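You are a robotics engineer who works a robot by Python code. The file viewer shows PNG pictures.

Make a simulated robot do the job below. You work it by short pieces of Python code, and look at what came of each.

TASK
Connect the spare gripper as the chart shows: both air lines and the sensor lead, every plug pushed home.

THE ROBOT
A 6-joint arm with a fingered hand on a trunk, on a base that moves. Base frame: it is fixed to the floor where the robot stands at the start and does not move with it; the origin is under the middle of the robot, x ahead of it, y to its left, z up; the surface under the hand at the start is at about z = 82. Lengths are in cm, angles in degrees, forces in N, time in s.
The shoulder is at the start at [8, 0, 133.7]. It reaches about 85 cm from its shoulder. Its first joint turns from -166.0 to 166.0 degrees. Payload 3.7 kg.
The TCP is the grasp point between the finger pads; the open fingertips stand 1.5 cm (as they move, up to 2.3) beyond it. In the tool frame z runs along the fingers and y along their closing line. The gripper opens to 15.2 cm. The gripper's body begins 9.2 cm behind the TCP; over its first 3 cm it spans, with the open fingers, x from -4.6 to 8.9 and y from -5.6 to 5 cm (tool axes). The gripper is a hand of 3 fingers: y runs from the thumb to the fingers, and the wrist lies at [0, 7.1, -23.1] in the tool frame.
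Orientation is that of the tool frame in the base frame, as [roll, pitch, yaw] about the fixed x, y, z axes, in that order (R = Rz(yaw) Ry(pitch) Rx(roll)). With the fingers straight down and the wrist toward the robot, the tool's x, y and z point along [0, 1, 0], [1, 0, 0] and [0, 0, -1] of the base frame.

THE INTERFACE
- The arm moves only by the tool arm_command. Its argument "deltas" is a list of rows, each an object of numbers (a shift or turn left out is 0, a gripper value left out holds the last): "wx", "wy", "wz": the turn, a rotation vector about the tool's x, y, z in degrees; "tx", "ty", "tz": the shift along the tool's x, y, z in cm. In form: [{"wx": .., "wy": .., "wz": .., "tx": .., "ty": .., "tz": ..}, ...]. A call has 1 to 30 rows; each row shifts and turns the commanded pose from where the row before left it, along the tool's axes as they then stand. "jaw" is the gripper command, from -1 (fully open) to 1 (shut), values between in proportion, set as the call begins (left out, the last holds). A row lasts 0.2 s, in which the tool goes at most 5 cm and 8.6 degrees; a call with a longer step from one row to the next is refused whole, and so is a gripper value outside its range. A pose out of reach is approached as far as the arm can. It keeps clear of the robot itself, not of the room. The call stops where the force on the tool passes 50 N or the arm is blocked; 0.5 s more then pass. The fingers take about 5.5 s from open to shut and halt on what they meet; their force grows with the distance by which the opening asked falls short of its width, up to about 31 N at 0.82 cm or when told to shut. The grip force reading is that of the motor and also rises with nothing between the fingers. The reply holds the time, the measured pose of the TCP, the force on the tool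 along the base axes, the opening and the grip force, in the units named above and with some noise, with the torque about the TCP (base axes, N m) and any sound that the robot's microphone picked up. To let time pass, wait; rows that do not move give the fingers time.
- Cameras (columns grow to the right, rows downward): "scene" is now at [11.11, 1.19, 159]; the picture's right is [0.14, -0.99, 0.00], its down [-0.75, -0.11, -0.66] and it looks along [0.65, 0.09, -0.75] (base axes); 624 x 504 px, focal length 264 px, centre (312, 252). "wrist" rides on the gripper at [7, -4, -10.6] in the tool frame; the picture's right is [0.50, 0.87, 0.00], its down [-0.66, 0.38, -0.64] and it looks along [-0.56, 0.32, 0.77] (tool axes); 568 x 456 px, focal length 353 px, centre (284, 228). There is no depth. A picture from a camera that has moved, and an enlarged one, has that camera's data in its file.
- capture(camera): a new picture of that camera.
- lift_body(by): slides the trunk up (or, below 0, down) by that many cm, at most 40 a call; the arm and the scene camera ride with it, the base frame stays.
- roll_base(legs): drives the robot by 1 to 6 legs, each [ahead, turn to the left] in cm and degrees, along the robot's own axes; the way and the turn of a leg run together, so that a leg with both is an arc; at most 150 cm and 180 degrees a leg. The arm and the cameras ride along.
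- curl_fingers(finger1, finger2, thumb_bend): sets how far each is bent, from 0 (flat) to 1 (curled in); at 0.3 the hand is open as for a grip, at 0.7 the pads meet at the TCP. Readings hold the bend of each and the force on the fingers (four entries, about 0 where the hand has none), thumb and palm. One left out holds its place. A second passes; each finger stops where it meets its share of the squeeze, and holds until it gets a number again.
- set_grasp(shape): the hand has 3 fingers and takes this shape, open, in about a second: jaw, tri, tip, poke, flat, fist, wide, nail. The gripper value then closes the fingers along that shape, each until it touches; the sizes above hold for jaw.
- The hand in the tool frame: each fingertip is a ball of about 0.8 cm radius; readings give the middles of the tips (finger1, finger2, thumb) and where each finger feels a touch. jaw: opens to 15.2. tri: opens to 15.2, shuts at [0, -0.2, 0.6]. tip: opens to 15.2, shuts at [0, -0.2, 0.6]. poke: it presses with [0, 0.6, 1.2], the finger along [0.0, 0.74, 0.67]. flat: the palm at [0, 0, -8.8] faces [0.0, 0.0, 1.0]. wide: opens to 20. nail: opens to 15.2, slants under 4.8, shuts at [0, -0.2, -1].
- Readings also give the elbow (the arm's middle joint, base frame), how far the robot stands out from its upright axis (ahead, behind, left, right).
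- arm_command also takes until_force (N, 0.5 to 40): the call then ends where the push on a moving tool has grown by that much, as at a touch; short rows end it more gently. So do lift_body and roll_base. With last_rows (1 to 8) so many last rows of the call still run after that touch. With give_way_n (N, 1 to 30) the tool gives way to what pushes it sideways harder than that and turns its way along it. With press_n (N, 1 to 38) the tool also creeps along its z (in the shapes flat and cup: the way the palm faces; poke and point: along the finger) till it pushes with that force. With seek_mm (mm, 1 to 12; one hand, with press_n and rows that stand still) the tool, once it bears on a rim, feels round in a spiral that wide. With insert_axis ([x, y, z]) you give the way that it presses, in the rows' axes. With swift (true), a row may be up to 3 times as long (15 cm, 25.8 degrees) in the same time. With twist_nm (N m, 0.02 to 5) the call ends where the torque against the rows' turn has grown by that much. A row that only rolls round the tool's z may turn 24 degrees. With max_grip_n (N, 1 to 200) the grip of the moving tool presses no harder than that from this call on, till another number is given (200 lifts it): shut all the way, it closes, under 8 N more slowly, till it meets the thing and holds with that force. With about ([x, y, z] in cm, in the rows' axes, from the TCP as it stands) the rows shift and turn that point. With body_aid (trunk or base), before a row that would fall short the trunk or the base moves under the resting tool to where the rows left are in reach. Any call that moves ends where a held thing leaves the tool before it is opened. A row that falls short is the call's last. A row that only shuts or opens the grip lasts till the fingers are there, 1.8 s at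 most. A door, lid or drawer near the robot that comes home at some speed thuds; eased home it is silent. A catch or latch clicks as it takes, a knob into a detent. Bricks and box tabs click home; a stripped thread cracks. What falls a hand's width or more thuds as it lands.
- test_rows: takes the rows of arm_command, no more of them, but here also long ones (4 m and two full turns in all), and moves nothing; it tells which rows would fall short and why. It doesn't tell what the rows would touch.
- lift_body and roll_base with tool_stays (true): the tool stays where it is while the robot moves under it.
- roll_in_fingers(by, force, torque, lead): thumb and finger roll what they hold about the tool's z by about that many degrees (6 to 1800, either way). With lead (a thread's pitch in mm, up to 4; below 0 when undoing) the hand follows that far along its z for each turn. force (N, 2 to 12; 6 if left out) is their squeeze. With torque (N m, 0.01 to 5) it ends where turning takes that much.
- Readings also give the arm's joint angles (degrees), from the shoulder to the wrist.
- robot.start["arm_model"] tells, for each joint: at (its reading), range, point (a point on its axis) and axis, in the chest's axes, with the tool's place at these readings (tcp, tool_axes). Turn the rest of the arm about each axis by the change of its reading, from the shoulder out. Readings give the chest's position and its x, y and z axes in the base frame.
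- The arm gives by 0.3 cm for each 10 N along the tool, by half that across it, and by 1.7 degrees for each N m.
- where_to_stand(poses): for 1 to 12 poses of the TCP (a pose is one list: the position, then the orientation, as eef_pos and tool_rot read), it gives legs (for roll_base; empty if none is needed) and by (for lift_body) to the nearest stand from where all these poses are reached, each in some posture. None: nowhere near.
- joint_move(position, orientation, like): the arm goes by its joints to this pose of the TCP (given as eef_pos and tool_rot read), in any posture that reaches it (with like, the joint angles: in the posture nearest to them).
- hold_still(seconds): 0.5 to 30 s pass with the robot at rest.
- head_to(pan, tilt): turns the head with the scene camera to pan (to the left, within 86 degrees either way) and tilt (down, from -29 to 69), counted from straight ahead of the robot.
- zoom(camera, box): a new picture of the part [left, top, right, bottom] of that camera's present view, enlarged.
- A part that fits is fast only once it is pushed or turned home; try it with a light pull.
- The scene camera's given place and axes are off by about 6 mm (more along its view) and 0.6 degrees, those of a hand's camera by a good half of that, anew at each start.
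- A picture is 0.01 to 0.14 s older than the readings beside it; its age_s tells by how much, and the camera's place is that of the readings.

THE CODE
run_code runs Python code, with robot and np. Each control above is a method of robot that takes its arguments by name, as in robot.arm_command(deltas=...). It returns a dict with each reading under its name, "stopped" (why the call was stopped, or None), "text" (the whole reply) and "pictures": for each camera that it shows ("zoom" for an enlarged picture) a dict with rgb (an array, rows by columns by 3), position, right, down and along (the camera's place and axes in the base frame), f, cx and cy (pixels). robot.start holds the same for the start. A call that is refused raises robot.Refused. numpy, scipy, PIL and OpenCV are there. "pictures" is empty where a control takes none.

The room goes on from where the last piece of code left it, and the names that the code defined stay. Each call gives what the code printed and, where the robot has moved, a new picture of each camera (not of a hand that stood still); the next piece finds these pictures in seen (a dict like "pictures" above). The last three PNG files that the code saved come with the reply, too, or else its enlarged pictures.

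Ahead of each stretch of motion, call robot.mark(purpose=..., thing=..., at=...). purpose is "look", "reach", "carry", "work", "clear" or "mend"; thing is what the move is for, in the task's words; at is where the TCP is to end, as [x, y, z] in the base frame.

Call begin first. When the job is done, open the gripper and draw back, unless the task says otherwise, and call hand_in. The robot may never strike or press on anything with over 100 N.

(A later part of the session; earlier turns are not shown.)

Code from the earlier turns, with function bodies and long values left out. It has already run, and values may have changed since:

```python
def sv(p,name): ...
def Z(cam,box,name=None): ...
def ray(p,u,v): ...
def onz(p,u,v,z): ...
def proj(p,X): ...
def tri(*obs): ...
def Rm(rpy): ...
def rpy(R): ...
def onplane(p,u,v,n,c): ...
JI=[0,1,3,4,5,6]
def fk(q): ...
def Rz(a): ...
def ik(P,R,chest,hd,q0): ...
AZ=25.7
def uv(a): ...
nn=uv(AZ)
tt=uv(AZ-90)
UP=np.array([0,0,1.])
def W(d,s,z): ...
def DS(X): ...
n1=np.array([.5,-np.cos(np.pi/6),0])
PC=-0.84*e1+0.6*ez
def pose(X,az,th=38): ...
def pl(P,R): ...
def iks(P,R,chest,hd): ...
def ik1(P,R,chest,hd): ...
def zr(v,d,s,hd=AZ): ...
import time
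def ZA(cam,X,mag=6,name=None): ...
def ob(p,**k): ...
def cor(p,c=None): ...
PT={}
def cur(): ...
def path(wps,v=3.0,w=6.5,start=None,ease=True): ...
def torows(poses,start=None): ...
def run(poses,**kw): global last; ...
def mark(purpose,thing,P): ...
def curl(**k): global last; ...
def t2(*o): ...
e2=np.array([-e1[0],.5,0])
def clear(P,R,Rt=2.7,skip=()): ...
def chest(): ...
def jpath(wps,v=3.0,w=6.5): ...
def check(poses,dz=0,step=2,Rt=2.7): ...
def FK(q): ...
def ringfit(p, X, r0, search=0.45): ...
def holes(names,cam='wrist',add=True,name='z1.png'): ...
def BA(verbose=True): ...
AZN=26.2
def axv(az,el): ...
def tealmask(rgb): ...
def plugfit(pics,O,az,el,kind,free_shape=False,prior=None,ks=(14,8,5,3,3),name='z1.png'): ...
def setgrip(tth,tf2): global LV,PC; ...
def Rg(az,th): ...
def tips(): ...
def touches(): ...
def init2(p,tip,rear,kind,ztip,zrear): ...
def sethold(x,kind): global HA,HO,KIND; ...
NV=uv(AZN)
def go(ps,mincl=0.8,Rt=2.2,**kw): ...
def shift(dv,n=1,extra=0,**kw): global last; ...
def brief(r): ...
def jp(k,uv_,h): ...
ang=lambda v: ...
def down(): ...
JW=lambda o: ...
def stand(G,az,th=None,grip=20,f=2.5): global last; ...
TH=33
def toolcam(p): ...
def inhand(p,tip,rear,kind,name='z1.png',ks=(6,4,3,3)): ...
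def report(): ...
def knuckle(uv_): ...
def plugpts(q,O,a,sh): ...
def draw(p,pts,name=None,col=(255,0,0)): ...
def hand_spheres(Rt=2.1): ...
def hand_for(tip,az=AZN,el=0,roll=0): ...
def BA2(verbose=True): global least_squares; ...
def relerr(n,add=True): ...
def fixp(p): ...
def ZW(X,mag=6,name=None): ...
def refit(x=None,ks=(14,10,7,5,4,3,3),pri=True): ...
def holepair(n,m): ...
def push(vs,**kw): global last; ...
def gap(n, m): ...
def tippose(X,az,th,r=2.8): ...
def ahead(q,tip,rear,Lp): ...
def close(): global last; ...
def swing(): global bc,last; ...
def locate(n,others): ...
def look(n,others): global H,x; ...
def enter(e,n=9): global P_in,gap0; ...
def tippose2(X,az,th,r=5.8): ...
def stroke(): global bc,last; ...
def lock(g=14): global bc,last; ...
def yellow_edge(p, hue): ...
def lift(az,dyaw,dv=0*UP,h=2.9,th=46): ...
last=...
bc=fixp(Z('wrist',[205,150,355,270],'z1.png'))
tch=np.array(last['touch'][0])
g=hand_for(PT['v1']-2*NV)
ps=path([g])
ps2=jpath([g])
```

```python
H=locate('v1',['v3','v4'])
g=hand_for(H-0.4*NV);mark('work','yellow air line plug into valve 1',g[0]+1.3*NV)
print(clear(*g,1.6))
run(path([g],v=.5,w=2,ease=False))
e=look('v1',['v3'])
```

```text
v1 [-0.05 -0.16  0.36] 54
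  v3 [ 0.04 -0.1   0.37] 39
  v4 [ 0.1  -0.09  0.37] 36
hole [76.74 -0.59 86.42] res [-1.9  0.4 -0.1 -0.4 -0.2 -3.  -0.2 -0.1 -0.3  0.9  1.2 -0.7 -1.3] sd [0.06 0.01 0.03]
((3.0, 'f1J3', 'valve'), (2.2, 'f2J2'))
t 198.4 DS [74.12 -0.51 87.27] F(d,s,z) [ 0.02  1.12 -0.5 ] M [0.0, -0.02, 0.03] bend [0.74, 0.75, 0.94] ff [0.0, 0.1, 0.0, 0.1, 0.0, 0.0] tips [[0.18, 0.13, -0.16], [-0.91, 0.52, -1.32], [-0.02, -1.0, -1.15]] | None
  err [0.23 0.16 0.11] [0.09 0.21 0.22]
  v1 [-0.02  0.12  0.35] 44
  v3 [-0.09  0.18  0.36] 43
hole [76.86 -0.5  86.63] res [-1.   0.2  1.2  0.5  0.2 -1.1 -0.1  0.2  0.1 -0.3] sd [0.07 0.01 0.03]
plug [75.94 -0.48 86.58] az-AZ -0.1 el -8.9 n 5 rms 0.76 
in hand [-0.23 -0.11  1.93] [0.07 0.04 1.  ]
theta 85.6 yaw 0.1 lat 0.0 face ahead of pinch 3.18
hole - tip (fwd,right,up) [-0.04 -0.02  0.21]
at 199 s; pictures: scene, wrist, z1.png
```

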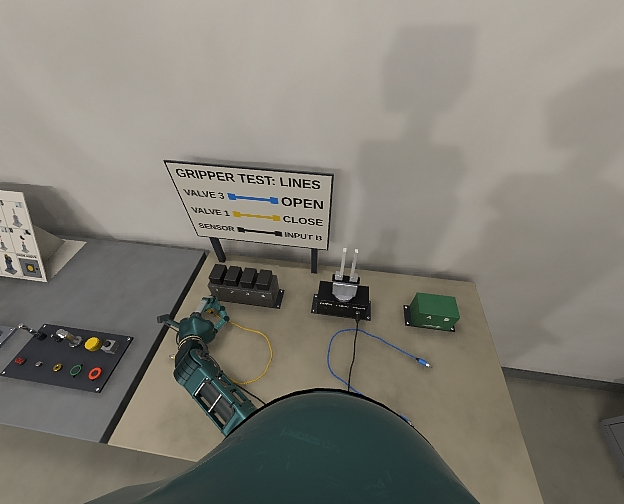

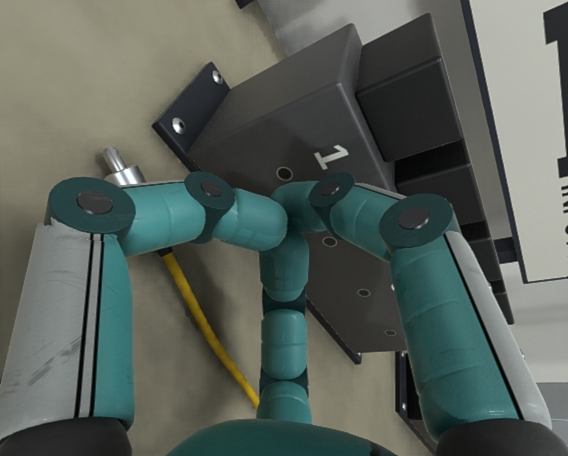

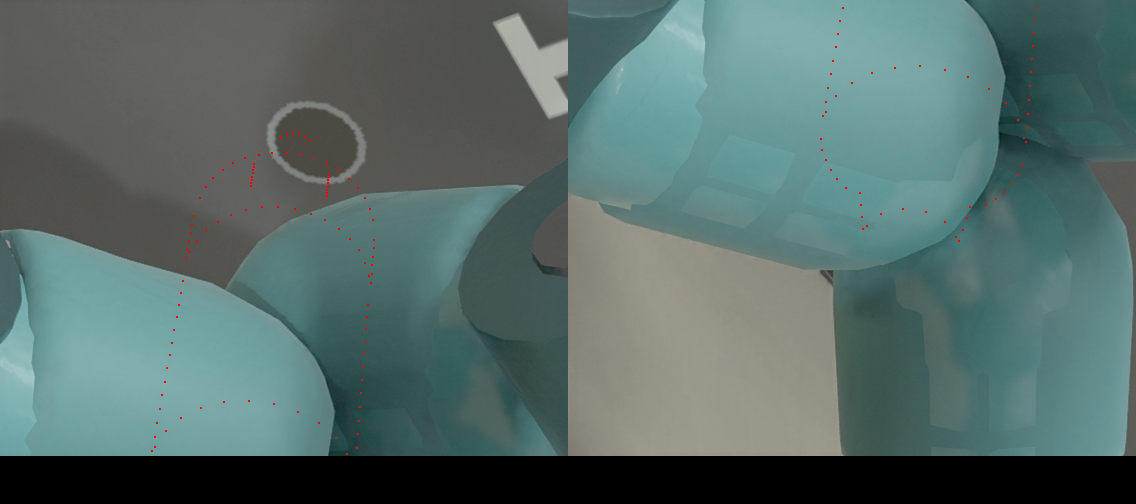

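```python
yp=fixp(Z('wrist',[60,130,235,270],'z0.png'))
sp=Z('scene',[150,270,300,400],'z1.png')
w=fixp(robot.capture(camera='wrist')['pictures']['wrist'])
O,az,el=init2(w,(108,149),(167,252),'a',82.62,82.62);print(DS(O),az-AZ)
for u in [(200,320),(235,378),(258,405),(152,125),(213,63)]: print(DS(onz(cor(w),*u,82.25)))
```

```text
len 4.431941610775057
[73.72 -4.71 82.62] 69.05360724191019
[71.29  1.73 82.25]
[70.13  4.97 82.25]
[69.72  7.14 82.25]
[77.12 -4.92 82.25]
[84.63 -4.6  82.25]
at 199 s; pictures: z0.png, z1.png
```

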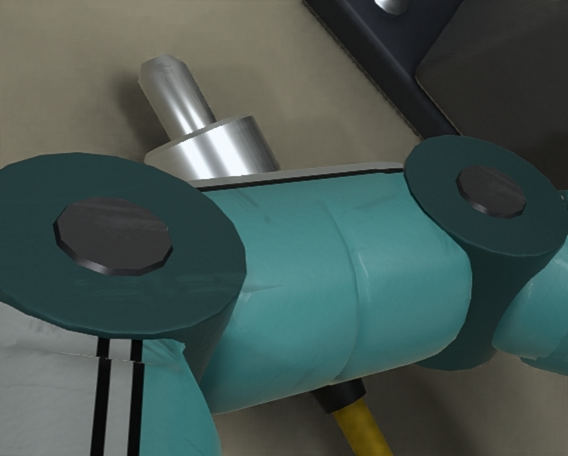

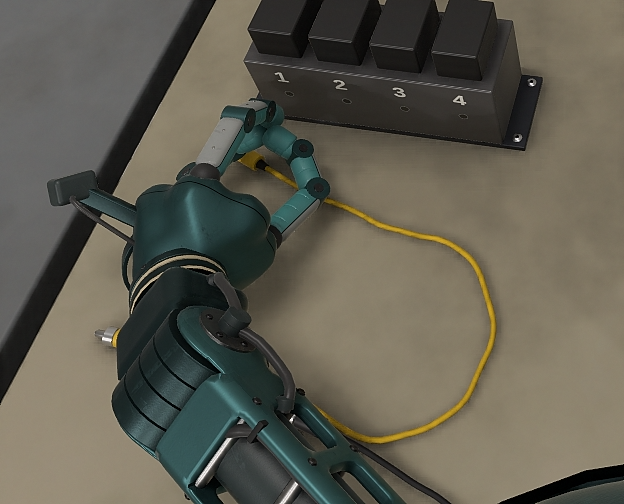

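```python
O,az,el=init2(yp,(157,62),(345,405),'a',82.62,82.62);print(DS(O),az-AZ)
G=O-2.05*axv(az,0);print(DS(G))
for a_ in (50,55,58,61,64,67):
    g=pose(G+UP*.4+0.15*uv(AZ+a_+90),AZ+a_,TH);print(a_,clear(*g,2.0),clear(*g,1.5)[0],np.round(ik1(*g,*chest())[0][JI]))
```

```text
len 4.4993754947707725
[73.71 -4.71 82.62] 67.61870994002909
[72.93 -2.81 82.62]
50 ((1.2, 'f2J3', 'valve'), (-0.2, 'f2J3')) (1.4, 'f2J3', 'valve') [-36.  31.  66.  35. -95.  40.]
55 ((0.7, 'f2J2', 'valve'), (-0.2, 'f2J3')) (1.0, 'f2J2', 'valve') [-35.  32.  63.  35. -98.  34.]
58 ((0.4, 'f2J2', 'valve'), (-0.2, 'f2J3')) (0.7, 'f2J2', 'valve') [-35.  33.  62.  35. -99.  31.]
61 ((0.1, 'f2J2', 'valve'), (-0.2, 'f2J3')) (0.4, 'f2J2', 'valve') [ -35.   35.   60.   35. -100.   28.]
64 ((-0.2, 'f2J2', 'valve'), (-0.2, 'f2J3')) (0.1, 'f2J2', 'valve') [ -34.   36.   58.   35. -101.   25.]
67 ((-0.5, 'f2J2', 'valve'), (-0.2, 'f2J3')) (-0.1, 'f2J2', 'valve') [ -34.   37.   55.   34. -102.   21.]
at 199 s; pictures: none, as the robot has not moved
```

```python
a_=AZ+56
P,R=cur();X=P+R@PC
hov=pose(G+UP*1.8+0.15*uv(a_+90),a_,TH)
ps=path([pose(X-1.2*nn-0.8*tt+UP*0.1,AZ+20,60),hov],v=1.5,w=6.5)
check(ps,Rt=2.1)
mark('mend','yellow air line plug',pose(G+UP*.5,a_,TH)[0])
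go(ps,mincl=0.4,Rt=2.1,jaw=JW(2.4))
yp=fixp(Z('wrist',[195,125,357,255],'z0.png'))
```

```text
0 [72.7 -0.6 86.7] [-57.   7.  87. -20. -38. 100.] 0.0 ((2.6, 'f1tip', 'valve'), (2.2, 'f2J2'))
2 [72.  -0.9 86.8] [-52.   6.  94.   4. -47.  78.] 0.0 ((2.7, 'f1J3', 'valve'), (2.8, 'f2J3'))
4 [71.7 -1.3 86.8] [-46.   8.  97.  20. -61.  64.] 0.0 ((2.4, 'f1J3', 'valve'), (3.0, 'thJ3'))
6 [71.8 -1.7 86.6] [-41.  13.  95.  29. -75.  55.] 0.0 ((1.9, 'f1J3', 'valve'), (2.9, 'thJ3'))
8 [71.9 -2.2 86. ] [-37.  19.  88.  34. -87.  48.] 0.0 ((1.7, 'f1J3', 'valve'), (2.4, 'thJ3'))
10 [72.3 -2.6 85.1] [-36.  26.  77.  36. -96.  41.] 0.0 ((1.7, 'f2J3', 'valve'), (1.7, 'thJ3'))
12 [72.7 -2.9 84.5] [ -35.   32.   68.   36. -100.   36.] 0.0 ((0.8, 'f2J2', 'valve'), (1.3, 'thJ3'))
13 [72.8 -2.9 84.4] [ -35.   33.   66.   36. -101.   35.] 0.0 ((0.6, 'f2J2', 'valve'), (1.2, 'thJ3'))
every row is in reach
t 201.8 DS [73.39 -4.08 84.09] F(d,s,z) [-0.4   0.36 -1.  ] M [0.01, -0.03, 0.01] bend [0.7, 0.7, 0.55] ff [0.0, 0.0, 0.0, 0.0, 0.1, 0.1] tips [[1.77, 0.98, -0.95], [-1.73, 0.98, -1.01], [-0.04, -1.96, -1.02]] | None
  err [-0.11 -0.15  0.09] [-0.23 -0.32 -0.14]
at 202 s; pictures: scene, wrist, z0.png
```

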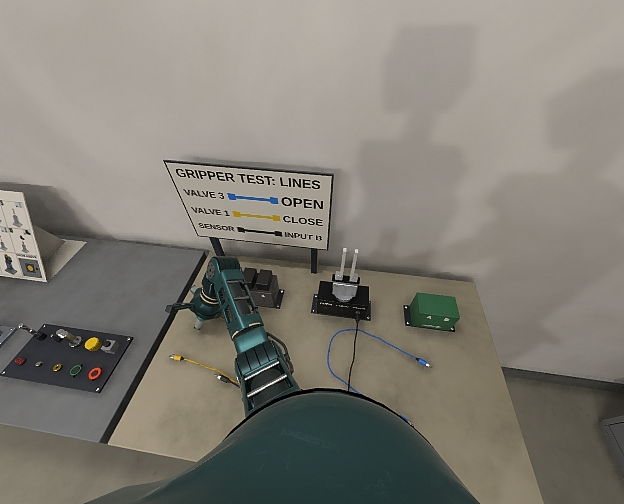

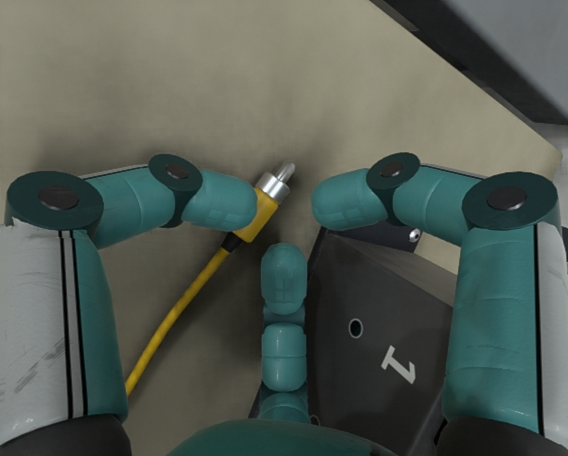

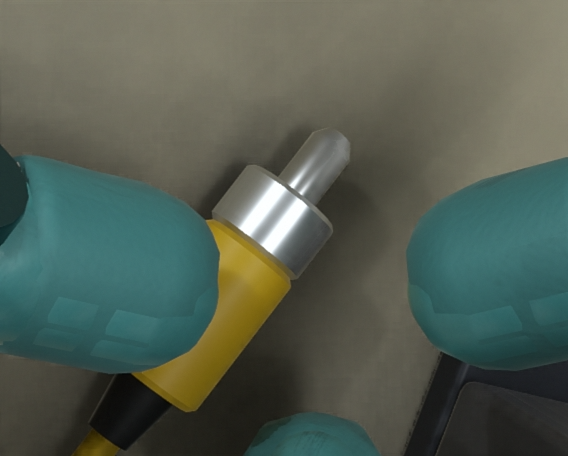

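```python
O,az,el=init2(yp,(338,135),(104,440),'a',82.62,82.62);print(DS(O),az-AZ)
G=O-2.05*axv(az,0);print(DS(G))
az2=az+3;G2=G+1.45*uv(az+90)
ps=path([pose(G+UP*1.2+0.05*uv(a_+90),a_,TH),pose(G+UP*.6+0.15*uv(a_+90),a_,TH),pose(G+UP*.5+0.9*uv(az+90),a_+6,TH),pose(G2+UP*.5,az2,TH)],v=.45,w=3,ease=False)
check(ps,Rt=2.0)
go(ps,mincl=0.35,Rt=2.0,until_force=5)
print(tips())
yp=fixp(Z('wrist',[205,140,367,270],'z0.png'))
```

```text
len 4.557183133290087
[73.52 -4.98 82.62] 68.2664399625182
[72.76 -3.08 82.62]
0 [72.7 -3.1 84.1] [ -35.   33.   65.   35. -100.   35.] 0.0 ((0.7, 'f2J2', 'valve'), (0.9, 'f2J3'))
1 [72.7 -3.1 83.7] [-35.  33.  64.  35. -99.  34.] 0.0 ((0.7, 'f2J2', 'valve'), (0.5, 'f2J3'))
2 [72.7 -3.1 83.3] [-36.  33.  63.  35. -98.  34.] 0.0 ((0.8, 'f2J2', 'valve'), (0.1, 'f2J3'))
3 [72.4 -3.3 83.2] [-36.  33.  63.  35. -99.  32.] 0.0 ((0.9, 'f2J2', 'valve'), (-0.1, 'f2J3'))
4 [72.1 -3.4 83.1] [ -36.   34.   62.   35. -100.   30.] 0.0 ((0.9, 'f2J2', 'valve'), (-0.1, 'f2J3'))
5 [71.8 -3.4 83.1] [ -36.   34.   60.   35. -101.   27.] 0.0 ((0.9, 'f2J2', 'valve'), (-0.1, 'f2J3'))
6 [71.6 -3.5 83.1] [ -36.   35.   59.   35. -102.   24.] 0.0 ((0.8, 'f2J2', 'valve'), (-0.1, 'f2J3'))
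7 [71.5 -3.6 83.1] [ -36.   36.   57.   34. -103.   22.] 0.0 ((0.7, 'f2J2', 'valve'), (-0.1, 'f2J3'))
8 [71.4 -3.6 83.1] [ -35.   37.   56.   34. -104.   19.] 0.0 ((0.5, 'f2J2', 'valve'), (-0.1, 'f2J3'))
every row is in reach
t 204.0 DS [71.86 -4.73 82.82] F(d,s,z) [ 0.67 -0.01  3.9 ] M [-0.06, -0.08, 0.0] bend [0.7, 0.7, 0.56] ff [0.1, 2.9, 0.0, 0.0, 0.4, 0.0] tips [[1.77, 0.98, -0.95], [-1.76, 1.03, -0.97], [-0.04, -1.96, -1.02]] | None
  extra {'touch': [None, [-4.15, 1.89, -0.81], [-0.38, -4.44, -0.86]]}
  err [0.05 0.07 0.12] [ 0.43 -0.1  -0.21]
[[72.2  -5.84 84.73]
 [73.09 -2.85 83.08]
 [69.81 -3.94 83.11]]
at 204 s; pictures: scene, wrist, z0.png
```

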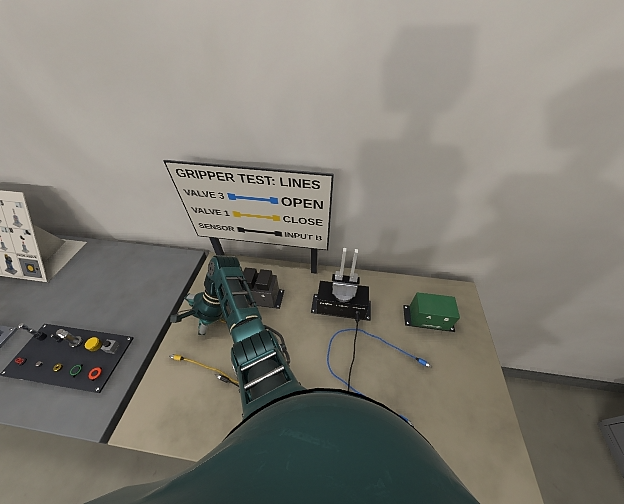

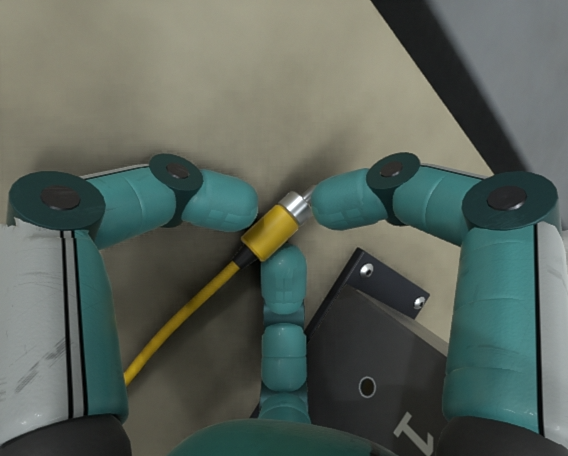

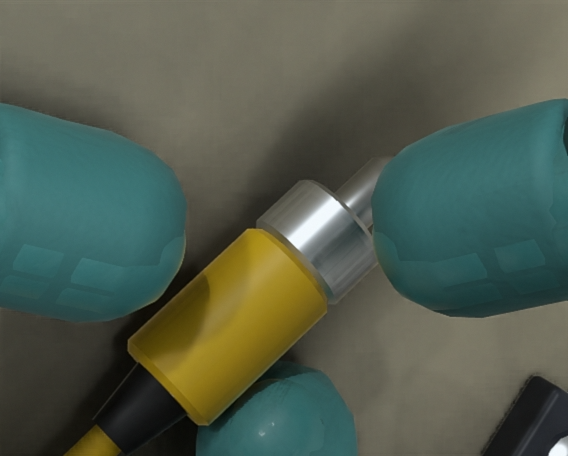

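```python
def lying(p,O,az,kind='a'):
    x=plugfit([p],O,az,0,kind,ks=(25,14,8,5,3,3),prior=lambda O,a:np.array([(O[2]-82.63)/.04,a[2]/.02]))
    P,R=cur();X=P+R@PC;a=axv(x[3],0)
    hz=np.degrees(np.arctan2((R@n1)[1],(R@n1)[0]))-90
    print('face ahead',round((x[:3]-X)@a,2),'plug left of pinch',round((x[:3]-X)@uv(x[3]+90),2),'yaw rel. hand',round((x[3]-hz+180)%360-180,1))
    return x
x=lying(yp,G2+2.05*uv(az2)-.1*uv(az2+90),az2)
```

```text
plug [72.27 -5.4  82.93] az-AZ 72.5 el 1.4 n 99 rms 0.98 
face ahead 2.01 plug left of pinch -0.22 yaw rel. hand 1.5
at 204 s; pictures: z1.png
```

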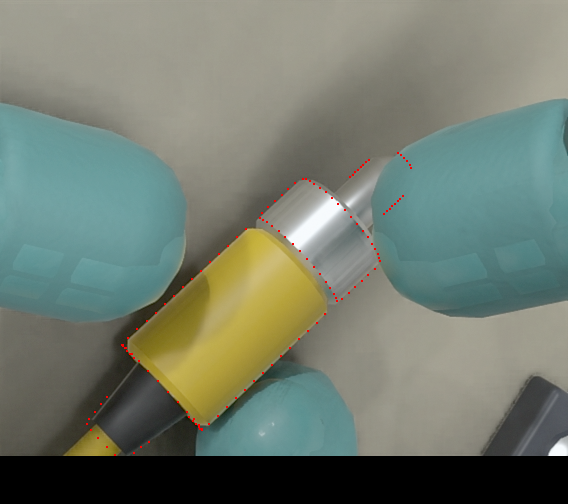

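```python
P,R=cur();t=R.T@(-0.10*uv(az2))
last=robot.arm_command(deltas=[dict(tx=float(t[0]),ty=float(t[1]),tz=float(t[2])),{}],press_n=2.5,insert_axis=down());brief(last)
print('moved',DS(cur()[0]-P))
close()
Z('wrist',[205,140,367,270],'z2.png')
mark('carry','yellow air line plug',PT['v1']-4*NV)
if min(last['finger forces'][1],last['finger forces'][4])>1:
    ok=lift(az2,-22,dv=-1.0*nn,h=2.3,th=52);print(ok)
```

```text
t 204.5 DS [71.84 -4.72 82.82] F(d,s,z) [ 0.67 -0.01  2.2 ] M [-0.05, -0.06, 0.0] bend [0.7, 0.7, 0.56] ff [0.0, 2.3, 0.0, 0.0, 0.2, 0.1] tips [[1.77, 0.98, -0.95], [-1.76, 1.03, -0.97], [-0.04, -1.96, -1.02]] | None
  extra {'touch': [None, [-4.11, 1.85, -0.8], None]}
moved [-0.01  0.    0.  ]
t 206.4 DS [71.87 -4.53 82.55] F(d,s,z) [0.45 0.37 2.95] M [-0.06, -0.11, 0.0] bend [0.75, 0.72, 0.58] ff [0.9, 6.7, 0.0, 0.0, 4.7, 0.1] tips [[0.87, 0.53, -1.29], [-1.24, 0.73, -1.18], [0.03, -1.47, -0.95]] | None
  extra {'touch': [[0.41, 0.16, -0.62], [-0.93, 0.0, -0.48], [-0.46, -1.01, -0.59]]}
1.33 4.8 [[71.94 -4.65 84.19]
 [72.66 -2.95 83.14]
 [70.29 -3.89 82.95]] [array([71.82, -4.57, 83.31]), array([72.01, -3.49, 82.51]), array([70.92, -3.72, 82.54])]
t 208.5 DS [71.32 -4.52 85.19] F(d,s,z) [ 0.04 -0.09 -0.1 ] M [0.0, 0.0, 0.01] bend [0.74, 0.72, 0.58] ff [0.1, 2.1, 0.0, 0.0, 2.5, 0.0] tips [[1.04, 0.58, -1.26], [-1.26, 0.77, -1.0], [0.04, -1.53, -1.13]] | None
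  extra {'touch': [None, [-1.1, 0.1, -0.61], [-0.56, -1.01, -0.45]]}
  err [-0.01 -0.18 -0.08] [-0.19  0.08  0.22]
True
at 209 s; pictures: scene, wrist, z2.png, z0.png
```

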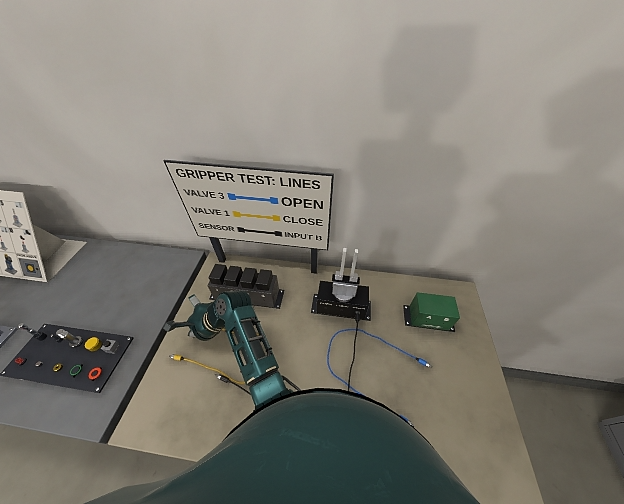

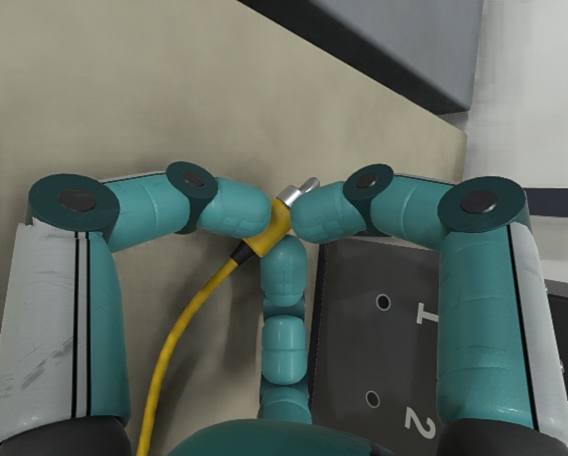

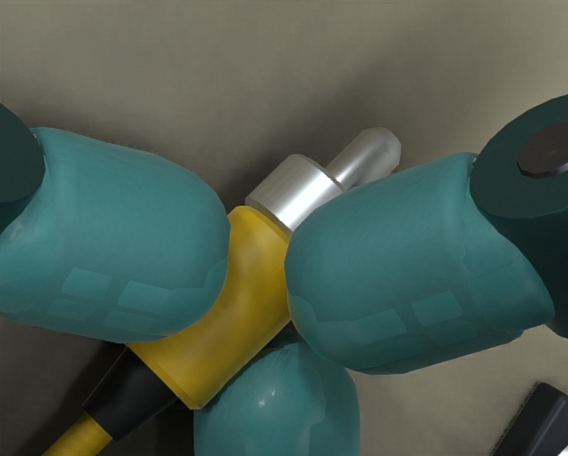

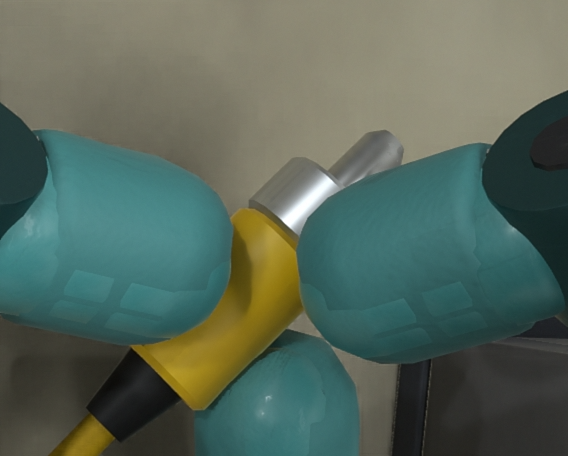

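```python
def swing(nb=0.76):
    global last,bc
    last=robot.arm_command(deltas=[{}]*2,jaw=1.0,max_grip_n=20);brief(last)
    if min(last['finger forces'][1],last['finger forces'][4])<6 or max(last['finger forces'])>25: print('odd');return
    curl(finger1=nb)
    last=robot.arm_command(deltas=[{}]*2,jaw=1.0);brief(last);print(last['width'],last['gripper_force'])
    bc=fixp(Z('wrist',[205,150,355,270],'z2.png'))
swing()
```

```text
t 209.3 DS [71.34 -4.51 85.16] F(d,s,z) [-0.08 -0.13 -0.02] M [-0.01, 0.0, -0.02] bend [0.75, 0.72, 0.59] ff [7.9, 9.6, 0.1, 0.0, 10.0, 0.1] tips [[0.94, 0.54, -1.21], [-1.22, 0.71, -0.92], [0.0, -1.41, -1.0]] | None
  extra {'touch': [[0.33, 0.24, -0.45], [-1.08, 0.1, -0.36], [-0.59, -0.84, -0.33]]}
t 210.3 DS [71.34 -4.51 85.17] F(d,s,z) [ 0.01  0.24 -0.26] M [0.02, -0.06, 0.0] bend [0.74, 0.72, 0.59] ff [8.8, 10.3, 0.0, 0.0, 11.7, 0.0] tips [[0.65, 0.41, -0.48], [-1.33, 0.78, -0.86], [0.0, -1.41, -1.0]] | None
  extra {'touch': [[0.23, 0.08, 0.21], [-1.11, 0.11, -0.43], [-0.56, -0.92, -0.35]]}
t 210.9 DS [71.33 -4.51 85.16] F(d,s,z) [-0.15 -0.03  0.13] M [-0.01, 0.0, -0.02] bend [0.75, 0.72, 0.59] ff [13.7, 13.7, 0.0, 0.1, 14.9, 0.0] tips [[0.56, 0.28, -0.61], [-1.42, 0.81, -0.9], [-0.05, -1.53, -0.96]] | None
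  extra {'touch': [[-0.03, 0.05, 0.1], [-1.13, 0.06, -0.2], [-0.42, -0.99, -0.18]]}
0.45 14.3
at 211 s; pictures: scene, wrist, z2.png
```

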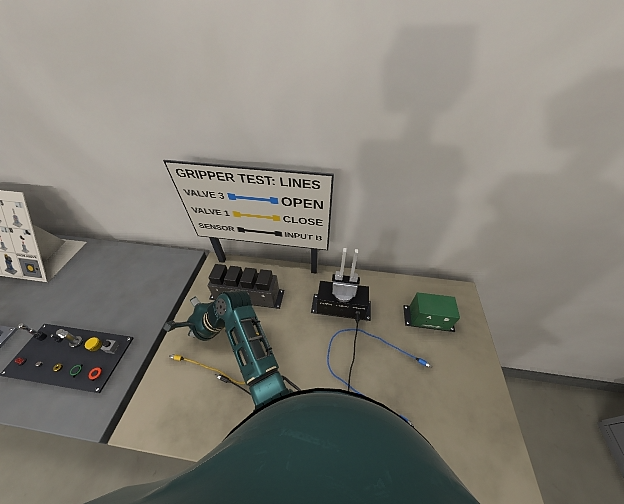

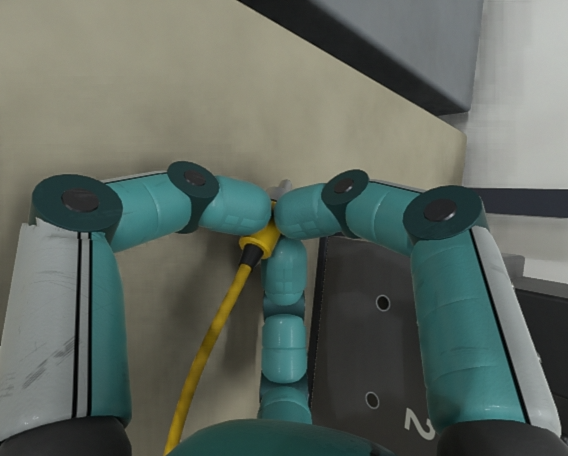

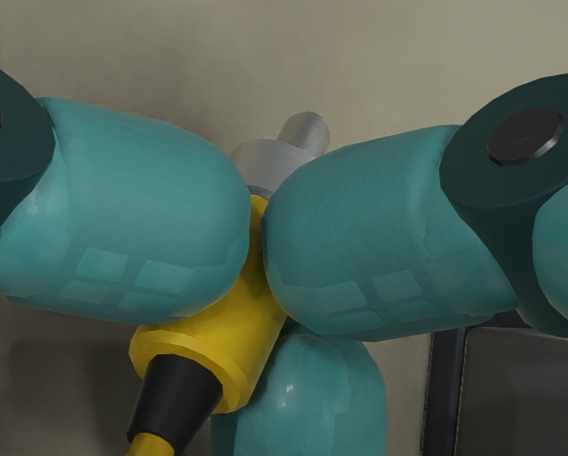

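```python
def state():
    tch=last.get('touch')
    for i,t in enumerate(last['fingertips']):
        v=np.array(t)-HO;U=np.cross(HA,n1);s_='ball: behind %.2f up %.2f left %.2f'%(-v@HA,v@U,v@n1)
        if tch and tch[i] is not None:
            v=np.array(tch[i])-HO;s_+=' | touch: behind %.2f up %.2f left %.2f'%(-v@HA,v@U,v@n1)
        print(s_)
x=inhand(bc,(311,121),(150,445),'a');knuckle((344,186));state()
bc=fixp(Z('wrist',[205,150,355,270],'z2.png'))
```

```text
len 4.59 theta 67.3
plug [71.89 -5.09 84.23] az-AZ 50.1 el -14.9 n 57 rms 1.08 
in hand [-0.22 -0.08  1.2 ] [0.35 0.19 0.92]
theta 66.6 yaw 0.5 lat -0.0 face ahead of pinch 2.19
J3 [ 2.66 -1.32] face ahead of J3 centre 1.16 of tip centre 1.32
ball: behind 1.32 up 1.50 left 0.08 | touch: behind 0.92 up 0.65 left -0.01
ball: behind 2.18 up 0.29 left -1.37 | touch: behind 1.58 up -0.10 left -0.57
ball: behind 2.20 up 0.33 left 1.34 | touch: behind 1.51 up -0.03 left 0.69
at 211 s; pictures: z1.png, z2.png
```

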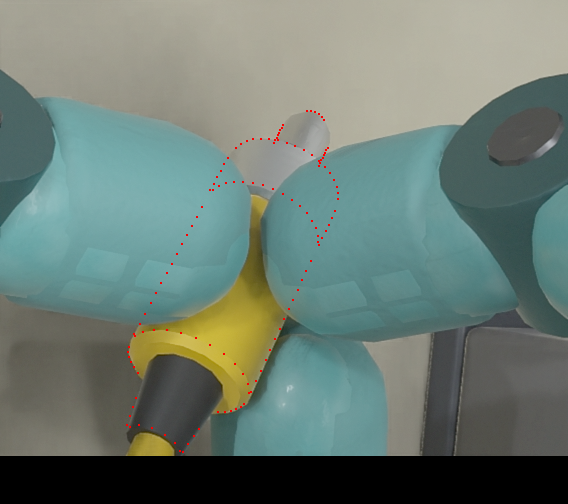

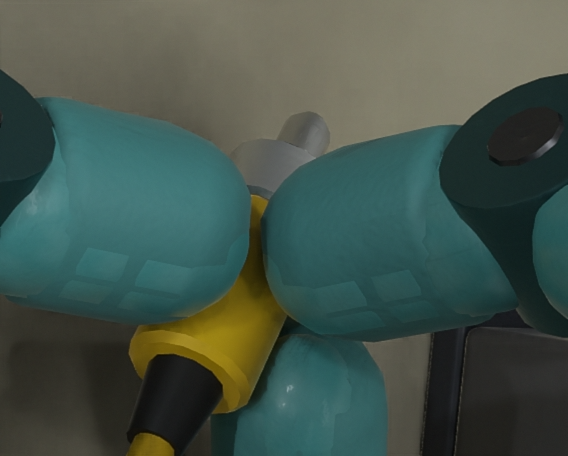

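```python
curl(finger1=0.76)
bc0=fixp(Z('wrist',[205,150,355,270],'z0.png'))
last=robot.arm_command(deltas=[{}]*2,jaw=1.0,max_grip_n=17);brief(last);print(last['width'],last['gripper_force'])
bc=fixp(Z('wrist',[205,150,355,270],'z2.png'))
```

```text
t 211.8 DS [71.34 -4.51 85.16] F(d,s,z) [-0.21  0.29 -0.42] M [0.02, 0.02, -0.04] bend [0.74, 0.72, 0.59] ff [7.4, 10.7, 0.0, 0.1, 12.4, 0.0] tips [[0.42, 0.15, -0.42], [-1.42, 0.81, -0.9], [0.04, -1.43, -0.88]] | None
  extra {'touch': [[-0.18, -0.06, -0.14], [-1.15, 0.14, -0.35], [-0.55, -0.98, -0.33]]}
t 212.8 DS [71.33 -4.51 85.17] F(d,s,z) [ 0.02  0.01 -0.03] M [0.01, 0.01, 0.0] bend [0.78, 0.74, 0.93] ff [0.0, 0.1, 0.0, 0.0, 0.0, 0.0] tips [[0.09, -0.07, -1.15], [-0.98, 0.48, -1.27], [0.0, -1.08, -1.13]] | None
0.33 0.2
at 213 s; pictures: scene, wrist, z0.png, z2.png
```

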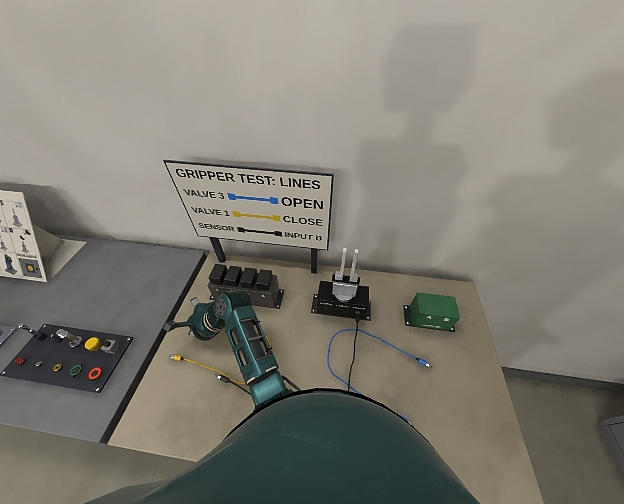

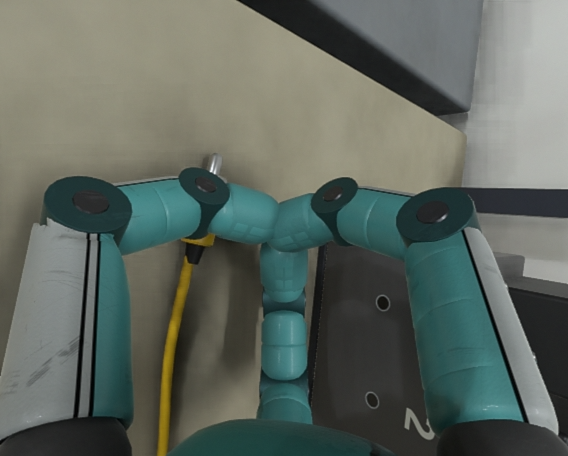

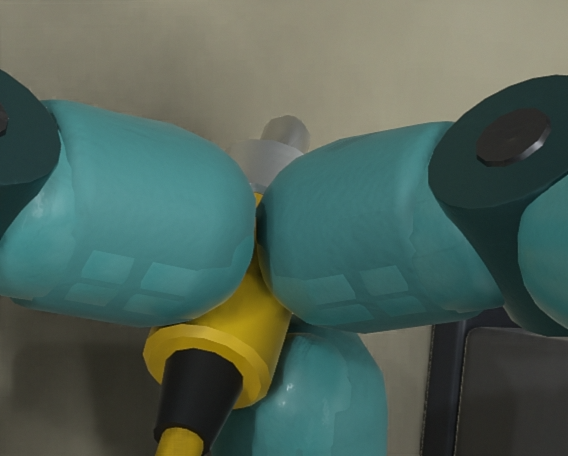

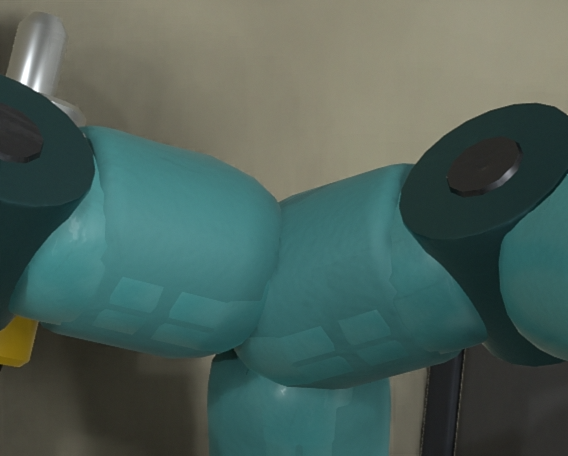

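```python
yp=fixp(Z('wrist',[130,140,292,270],'z0.png'))
w=fixp(robot.capture(camera='wrist')['pictures']['wrist'])
O,az,el=init2(w,(216.5,154.5),(192,262),'a',82.62,82.62);print(DS(O),az-AZ)
G=O-2.2*axv(az,0);print(DS(G))
for da in (0,-4,-8):
    g=pose(G+UP*.4,az+da,TH);print(da,clear(*g,2.05),np.round(ik1(*g,*chest())[0][JI]))
```

```text
len 4.4115220207657995
[69.55 -5.62 82.62] 80.3807174174376
[69.18 -3.45 82.62]
0 ((1.9, 'f2J2', 'valve'), (-0.2, 'f2J3')) [ -36.   36.   57.   32. -109.   12.]
-4 ((2.3, 'f2J2', 'valve'), (-0.2, 'f2J3')) [ -36.   34.   60.   33. -108.   16.]
-8 ((2.6, 'f2J2', 'valve'), (-0.2, 'f2J3')) [ -37.   33.   63.   34. -106.   21.]
at 215 s; pictures: z0.png
```

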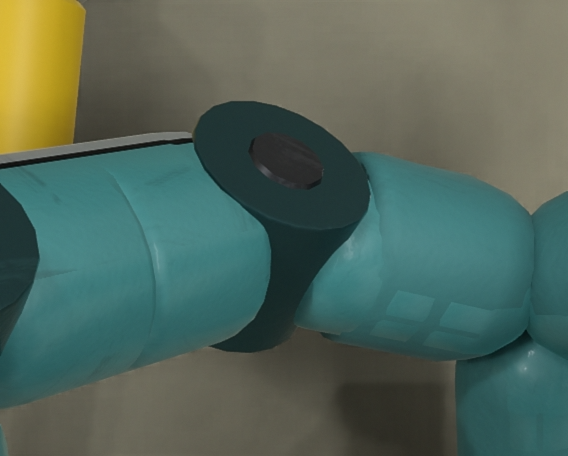

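```python
w=fixp(robot.capture(camera='wrist')['pictures']['wrist']);sv(w,'z0.png')
sp=Z('scene',[130,270,300,407],'z1.png')
```

```text
at 218 s; pictures: z0.png, z1.png
```

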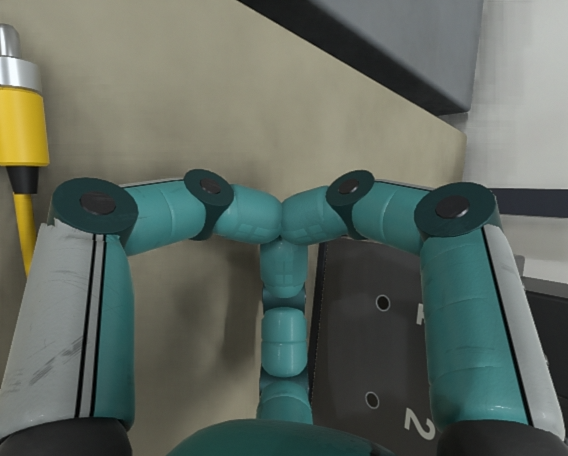

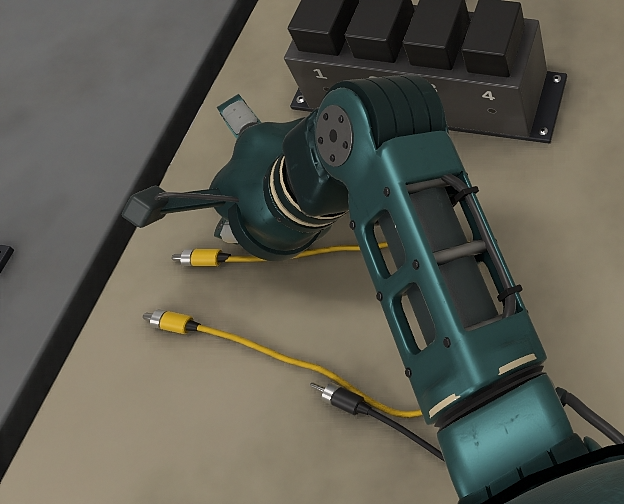

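```python
yp=fixp(Z('wrist',[0,10,240,203],'z0.png'))
O,az,el=init2(w,(7,26),(25,193),'a',82.62,82.62);print(DS(O),az-AZ)
O2,az_,el=init2(sp,(173,258),(229,258),'a',82.62,82.62);print(DS(O2),az_-AZ)
G=O-2.2*axv(az,0);print(DS(G))
ch,hd=chest()
for dz in (0,2,4,6,8,10):
    print(dz,[ (np.round(q[JI]).tolist(),round(e,2)) for q,e in (ik1(*pose(G+UP*h_,az,TH),ch+[0,0,dz],hd) for h_ in (.3,2.0))])
```

```text
len 4.456334748451812
[63.08 -7.91 82.62] 97.20161860634539
len 4.399397067358785
[62.82 -7.65 82.62] 97.69095331914797
[63.36 -5.73 82.62]
0 [([-42.0, 36.0, 57.0, 29.0, -114.0, 2.0], np.float64(0.0)), ([-42.0, 37.0, 58.0, 30.0, -115.0, 3.0], np.float64(0.87))]
2 [([-42.0, 37.0, 51.0, 28.0, -110.0, -1.0], np.float64(0.0)), ([-42.0, 36.0, 56.0, 29.0, -114.0, 1.0], np.float64(0.0))]
4 [([-42.0, 38.0, 44.0, 27.0, -105.0, -3.0], np.float64(0.0)), ([-42.0, 37.0, 50.0, 28.0, -109.0, -1.0], np.float64(0.0))]
6 [([-42.0, 41.0, 34.0, 26.0, -98.0, -7.0], np.float64(0.0)), ([-42.0, 38.0, 43.0, 27.0, -104.0, -4.0], np.float64(0.0))]
8 [([-42.0, 48.0, 14.0, 26.0, -86.0, -13.0], np.float64(0.11)), ([-42.0, 41.0, 33.0, 26.0, -97.0, -7.0], np.float64(0.0))]
10 [([-43.0, 46.0, 14.0, 26.0, -83.0, -13.0], np.float64(0.96)), ([-42.0, 48.0, 14.0, 26.0, -86.0, -13.0], np.float64(0.24))]
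at 220 s; pictures: z0.png
```

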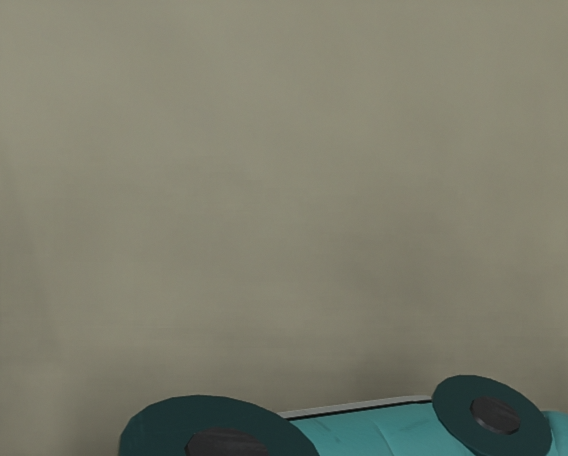

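```python
sp=Z('scene',[130,290,300,427],'z0.png')
time.sleep(1.5)
sp=Z('scene',[130,290,300,427],'z1.png')
```

```text
at 220 s; pictures: z0.png, z1.png
```

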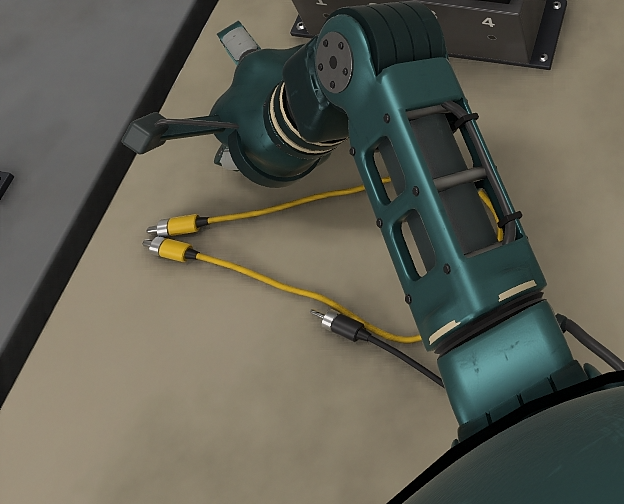

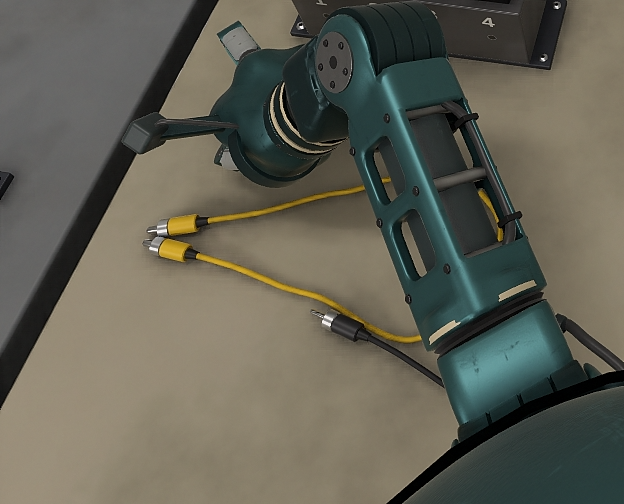

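```python
sq=Z('scene',[160,335,220,383],'z0.png')
q=cor(sp)
for nm,us in (('y1',[(147,231),(208,221),(270,210),(310,199),(362,188),(390,180),(485,195),(500,235)]),('y2',[(143,243),(196,256),(240,273),(290,291),(330,303),(370,328),(415,339)]),('b2',[(311,312),(368,335),(440,385)])):
    print(nm,[DS(onz(q,*u,82.62 if i<2 else 82.3))[:2].round(2).tolist() for i,u in enumerate(us)])
s_=robot.capture(camera='scene')['pictures']['scene'];q=cor(s_)
print('blue',[DS(onz(q,*u,82.3))[:2].round(1).tolist() for u in [(415,359),(380,340),(352,329),(335,335),(328,355),(332,372),(350,387)]])
print('black',[DS(onz(q,*u,82.4))[:2].round(1).tolist() for u in [(354,350),(350,375),(348,388)]])
print('edge',[DS(onz(q,*u,82))[:2].round(1).tolist() for u in [(110,443),(160,350),(200,265)]])
```

```text
y1 [[58.98, -8.88], [60.32, -4.61], [61.88, -0.39], [63.13, 2.36], [64.53, 6.09], [65.46, 8.07], [65.28, 15.85], [62.38, 17.79]]
y2 [[58.08, -8.74], [57.7, -4.34], [57.05, -0.71], [56.32, 3.47], [55.9, 6.69], [54.64, 10.15], [54.36, 13.58]]
b2 [[55.04, 5.67], [54.1, 10.27], [51.72, 16.19]]
blue [[66.5, 59.1], [70.7, 49.7], [73.1, 41.4], [70.5, 36.5], [64.4, 35.0], [60.0, 36.5], [56.9, 41.4]]
black [[66.7, 42.2], [59.9, 41.3], [56.6, 40.9]]
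edge [[37.8, -12.9], [59.5, -12.4], [90.4, -13.7]]
at 220 s; pictures: z0.png
```

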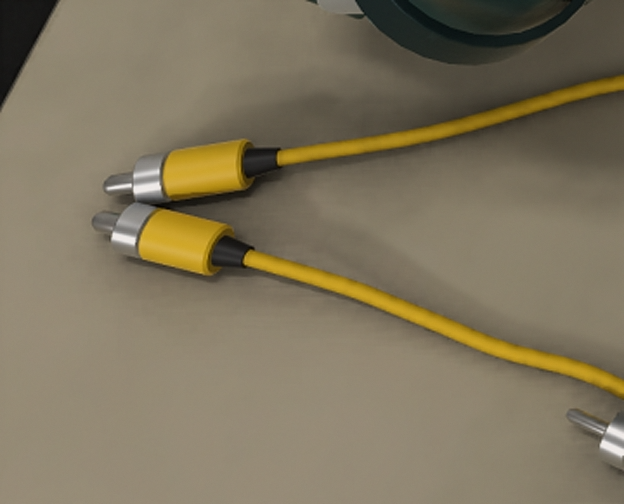

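```python
O,az,el=init2(sq,(93,219),(247,256),'a',82.62,82.62);print(DS(O),az-AZ)
O1,az1,el=init2(sq,(104,185),(279,158),'a',82.62,82.62);print(DS(O1),az1-AZ)
G=O-2.2*uv(az)
ch,hd=chest()
g0=pose(O-2.35*uv(az)+UP*1.9,az-30,TH)
gc=pose(PT['close']-3.5*NV+.3*UP,AZN,58)
for dz in (0,2,4,6,8,10):
    print(dz,[ (np.round(q[JI]).astype(int).tolist(),float(round(e,2))) for q,e in (ik1(*g,ch+[0,0,dz],hd) for g in (g0,pose(G+UP*.3,az,TH),pose(G+UP*1.5,az,TH),gc))])
for r_ in (15,-15):
    P_,R_=hand_for(PT['close'],roll=r_);print(r_,DS(R_@(5.6*e2)))
```

```text
len 4.516779627473514
[58.06 -7.81 82.62] 85.27667291772974
len 4.535104127578809
[59.32 -7.99 82.62] 106.94149558009731
0 [([-51, 16, 94, 35, -100, 55], 0.0), ([-47, 23, 79, 35, -113, 23], 0.0), ([-47, 24, 81, 36, -115, 24], 0.08), ([22, -8, 116, 44, -89, 27], 0.0)]
2 [([-51, 15, 91, 35, -97, 53], 0.0), ([-47, 23, 75, 34, -110, 20], 0.0), ([-47, 23, 77, 35, -112, 22], 0.0), ([22, -9, 113, 44, -86, 24], 0.0)]
4 [([-51, 15, 87, 35, -93, 51], 0.0), ([-47, 23, 70, 33, -106, 18], 0.0), ([-47, 23, 73, 34, -108, 19], 0.0), ([22, -9, 108, 45, -83, 21], 0.0)]
6 [([-51, 15, 83, 34, -90, 48], 0.0), ([-47, 24, 65, 33, -102, 15], 0.0), ([-47, 24, 68, 33, -105, 17], 0.0), ([22, -9, 104, 45, -80, 18], 0.0)]
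8 [([-51, 15, 78, 35, -86, 46], 0.0), ([-47, 25, 59, 32, -98, 12], 0.0), ([-47, 24, 63, 33, -100, 14], 0.0), ([22, -9, 99, 46, -77, 14], 0.0)]
10 [([-51, 15, 73, 35, -83, 43], 0.0), ([-47, 26, 52, 32, -93, 9], 0.0), ([-47, 25, 57, 32, -96, 11], 0.0), ([22, -8, 95, 46, -74, 11], 0.0)]
15 [-1.12  4.02 -3.73]
-15 [-1.11  5.35 -1.23]
at 220 s; pictures: none, as the robot has not moved
```

```python
mark('reach','yellow air line plug',pose(G+UP*.4,az,TH)[0])
last=robot.lift_body(by=3);brief(last)
ps=path([g0],v=1.6,w=5);check(ps,Rt=2.05)
go(ps,Rt=2.05,jaw=JW(2.5))
print(tips())
yp=fixp(Z('wrist',[170,115,370,275],'z0.png'))
```

```text
t 221.3 DS [71.22 -4.34 88.14] F(d,s,z) [-1.26 -0.83  0.1 ] M [0.0, 0.02, 0.0] bend [0.76, 0.75, 0.92] ff [0.1, 0.0, 0.0, 0.0, 0.0, 0.0] tips [[0.46, 0.28, -1.06], [-0.78, 0.5, -1.1], [-0.03, -0.98, -1.07]] | None
0 [69.7 -3.5 87.9] [-37.  16.  88.  39. -85.  35.] 0.0 ((4.3, 'f2J3', 'valve'), (4.3, 'f2J3'))
2 [66.9 -3.9 87.1] [-40.  15.  89.  37. -88.  39.] 0.0 ((7.0, 'f2J3', 'valve'), (3.6, 'thJ3'))
4 [64.  -4.4 86.3] [-44.  15.  90.  36. -91.  43.] 0.0 ((9.8, 'f2J3', 'valve'), (2.9, 'thJ3'))
6 [61.2 -4.9 85.5] [-47.  15.  90.  35. -93.  47.] 0.0 ((12.5, 'f2J2', 'valve'), (2.1, 'thJ3'))
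8 [58.7 -5.3 84.8] [-50.  15.  89.  35. -95.  51.] 0.0 ((14.8, 'f2J2', 'valve'), (1.5, 'f2J3'))
10 [57.9 -5.5 84.5] [-51.  15.  89.  35. -95.  52.] 0.0 ((15.6, 'f2J2', 'valve'), (1.3, 'f2J3'))
every row is in reach
t 223.7 DS [58.58 -6.58 84.09] F(d,s,z) [-0.4   0.14 -0.4 ] M [-0.02, 0.03, 0.0] bend [0.69, 0.7, 0.55] ff [0.0, 0.1, 0.1, 0.1, 0.0, 0.0] tips [[1.72, 1.03, -1.0], [-1.85, 0.99, -0.99], [0.03, -2.06, -1.02]] | None
  err [ 0.   -0.09 -0.01] [-0.05 -0.23 -0.52]
[[59.25 -7.49 86.02]
 [59.19 -4.35 84.32]
 [56.3  -6.48 84.39]]
at 224 s; pictures: scene, wrist, z0.png
```

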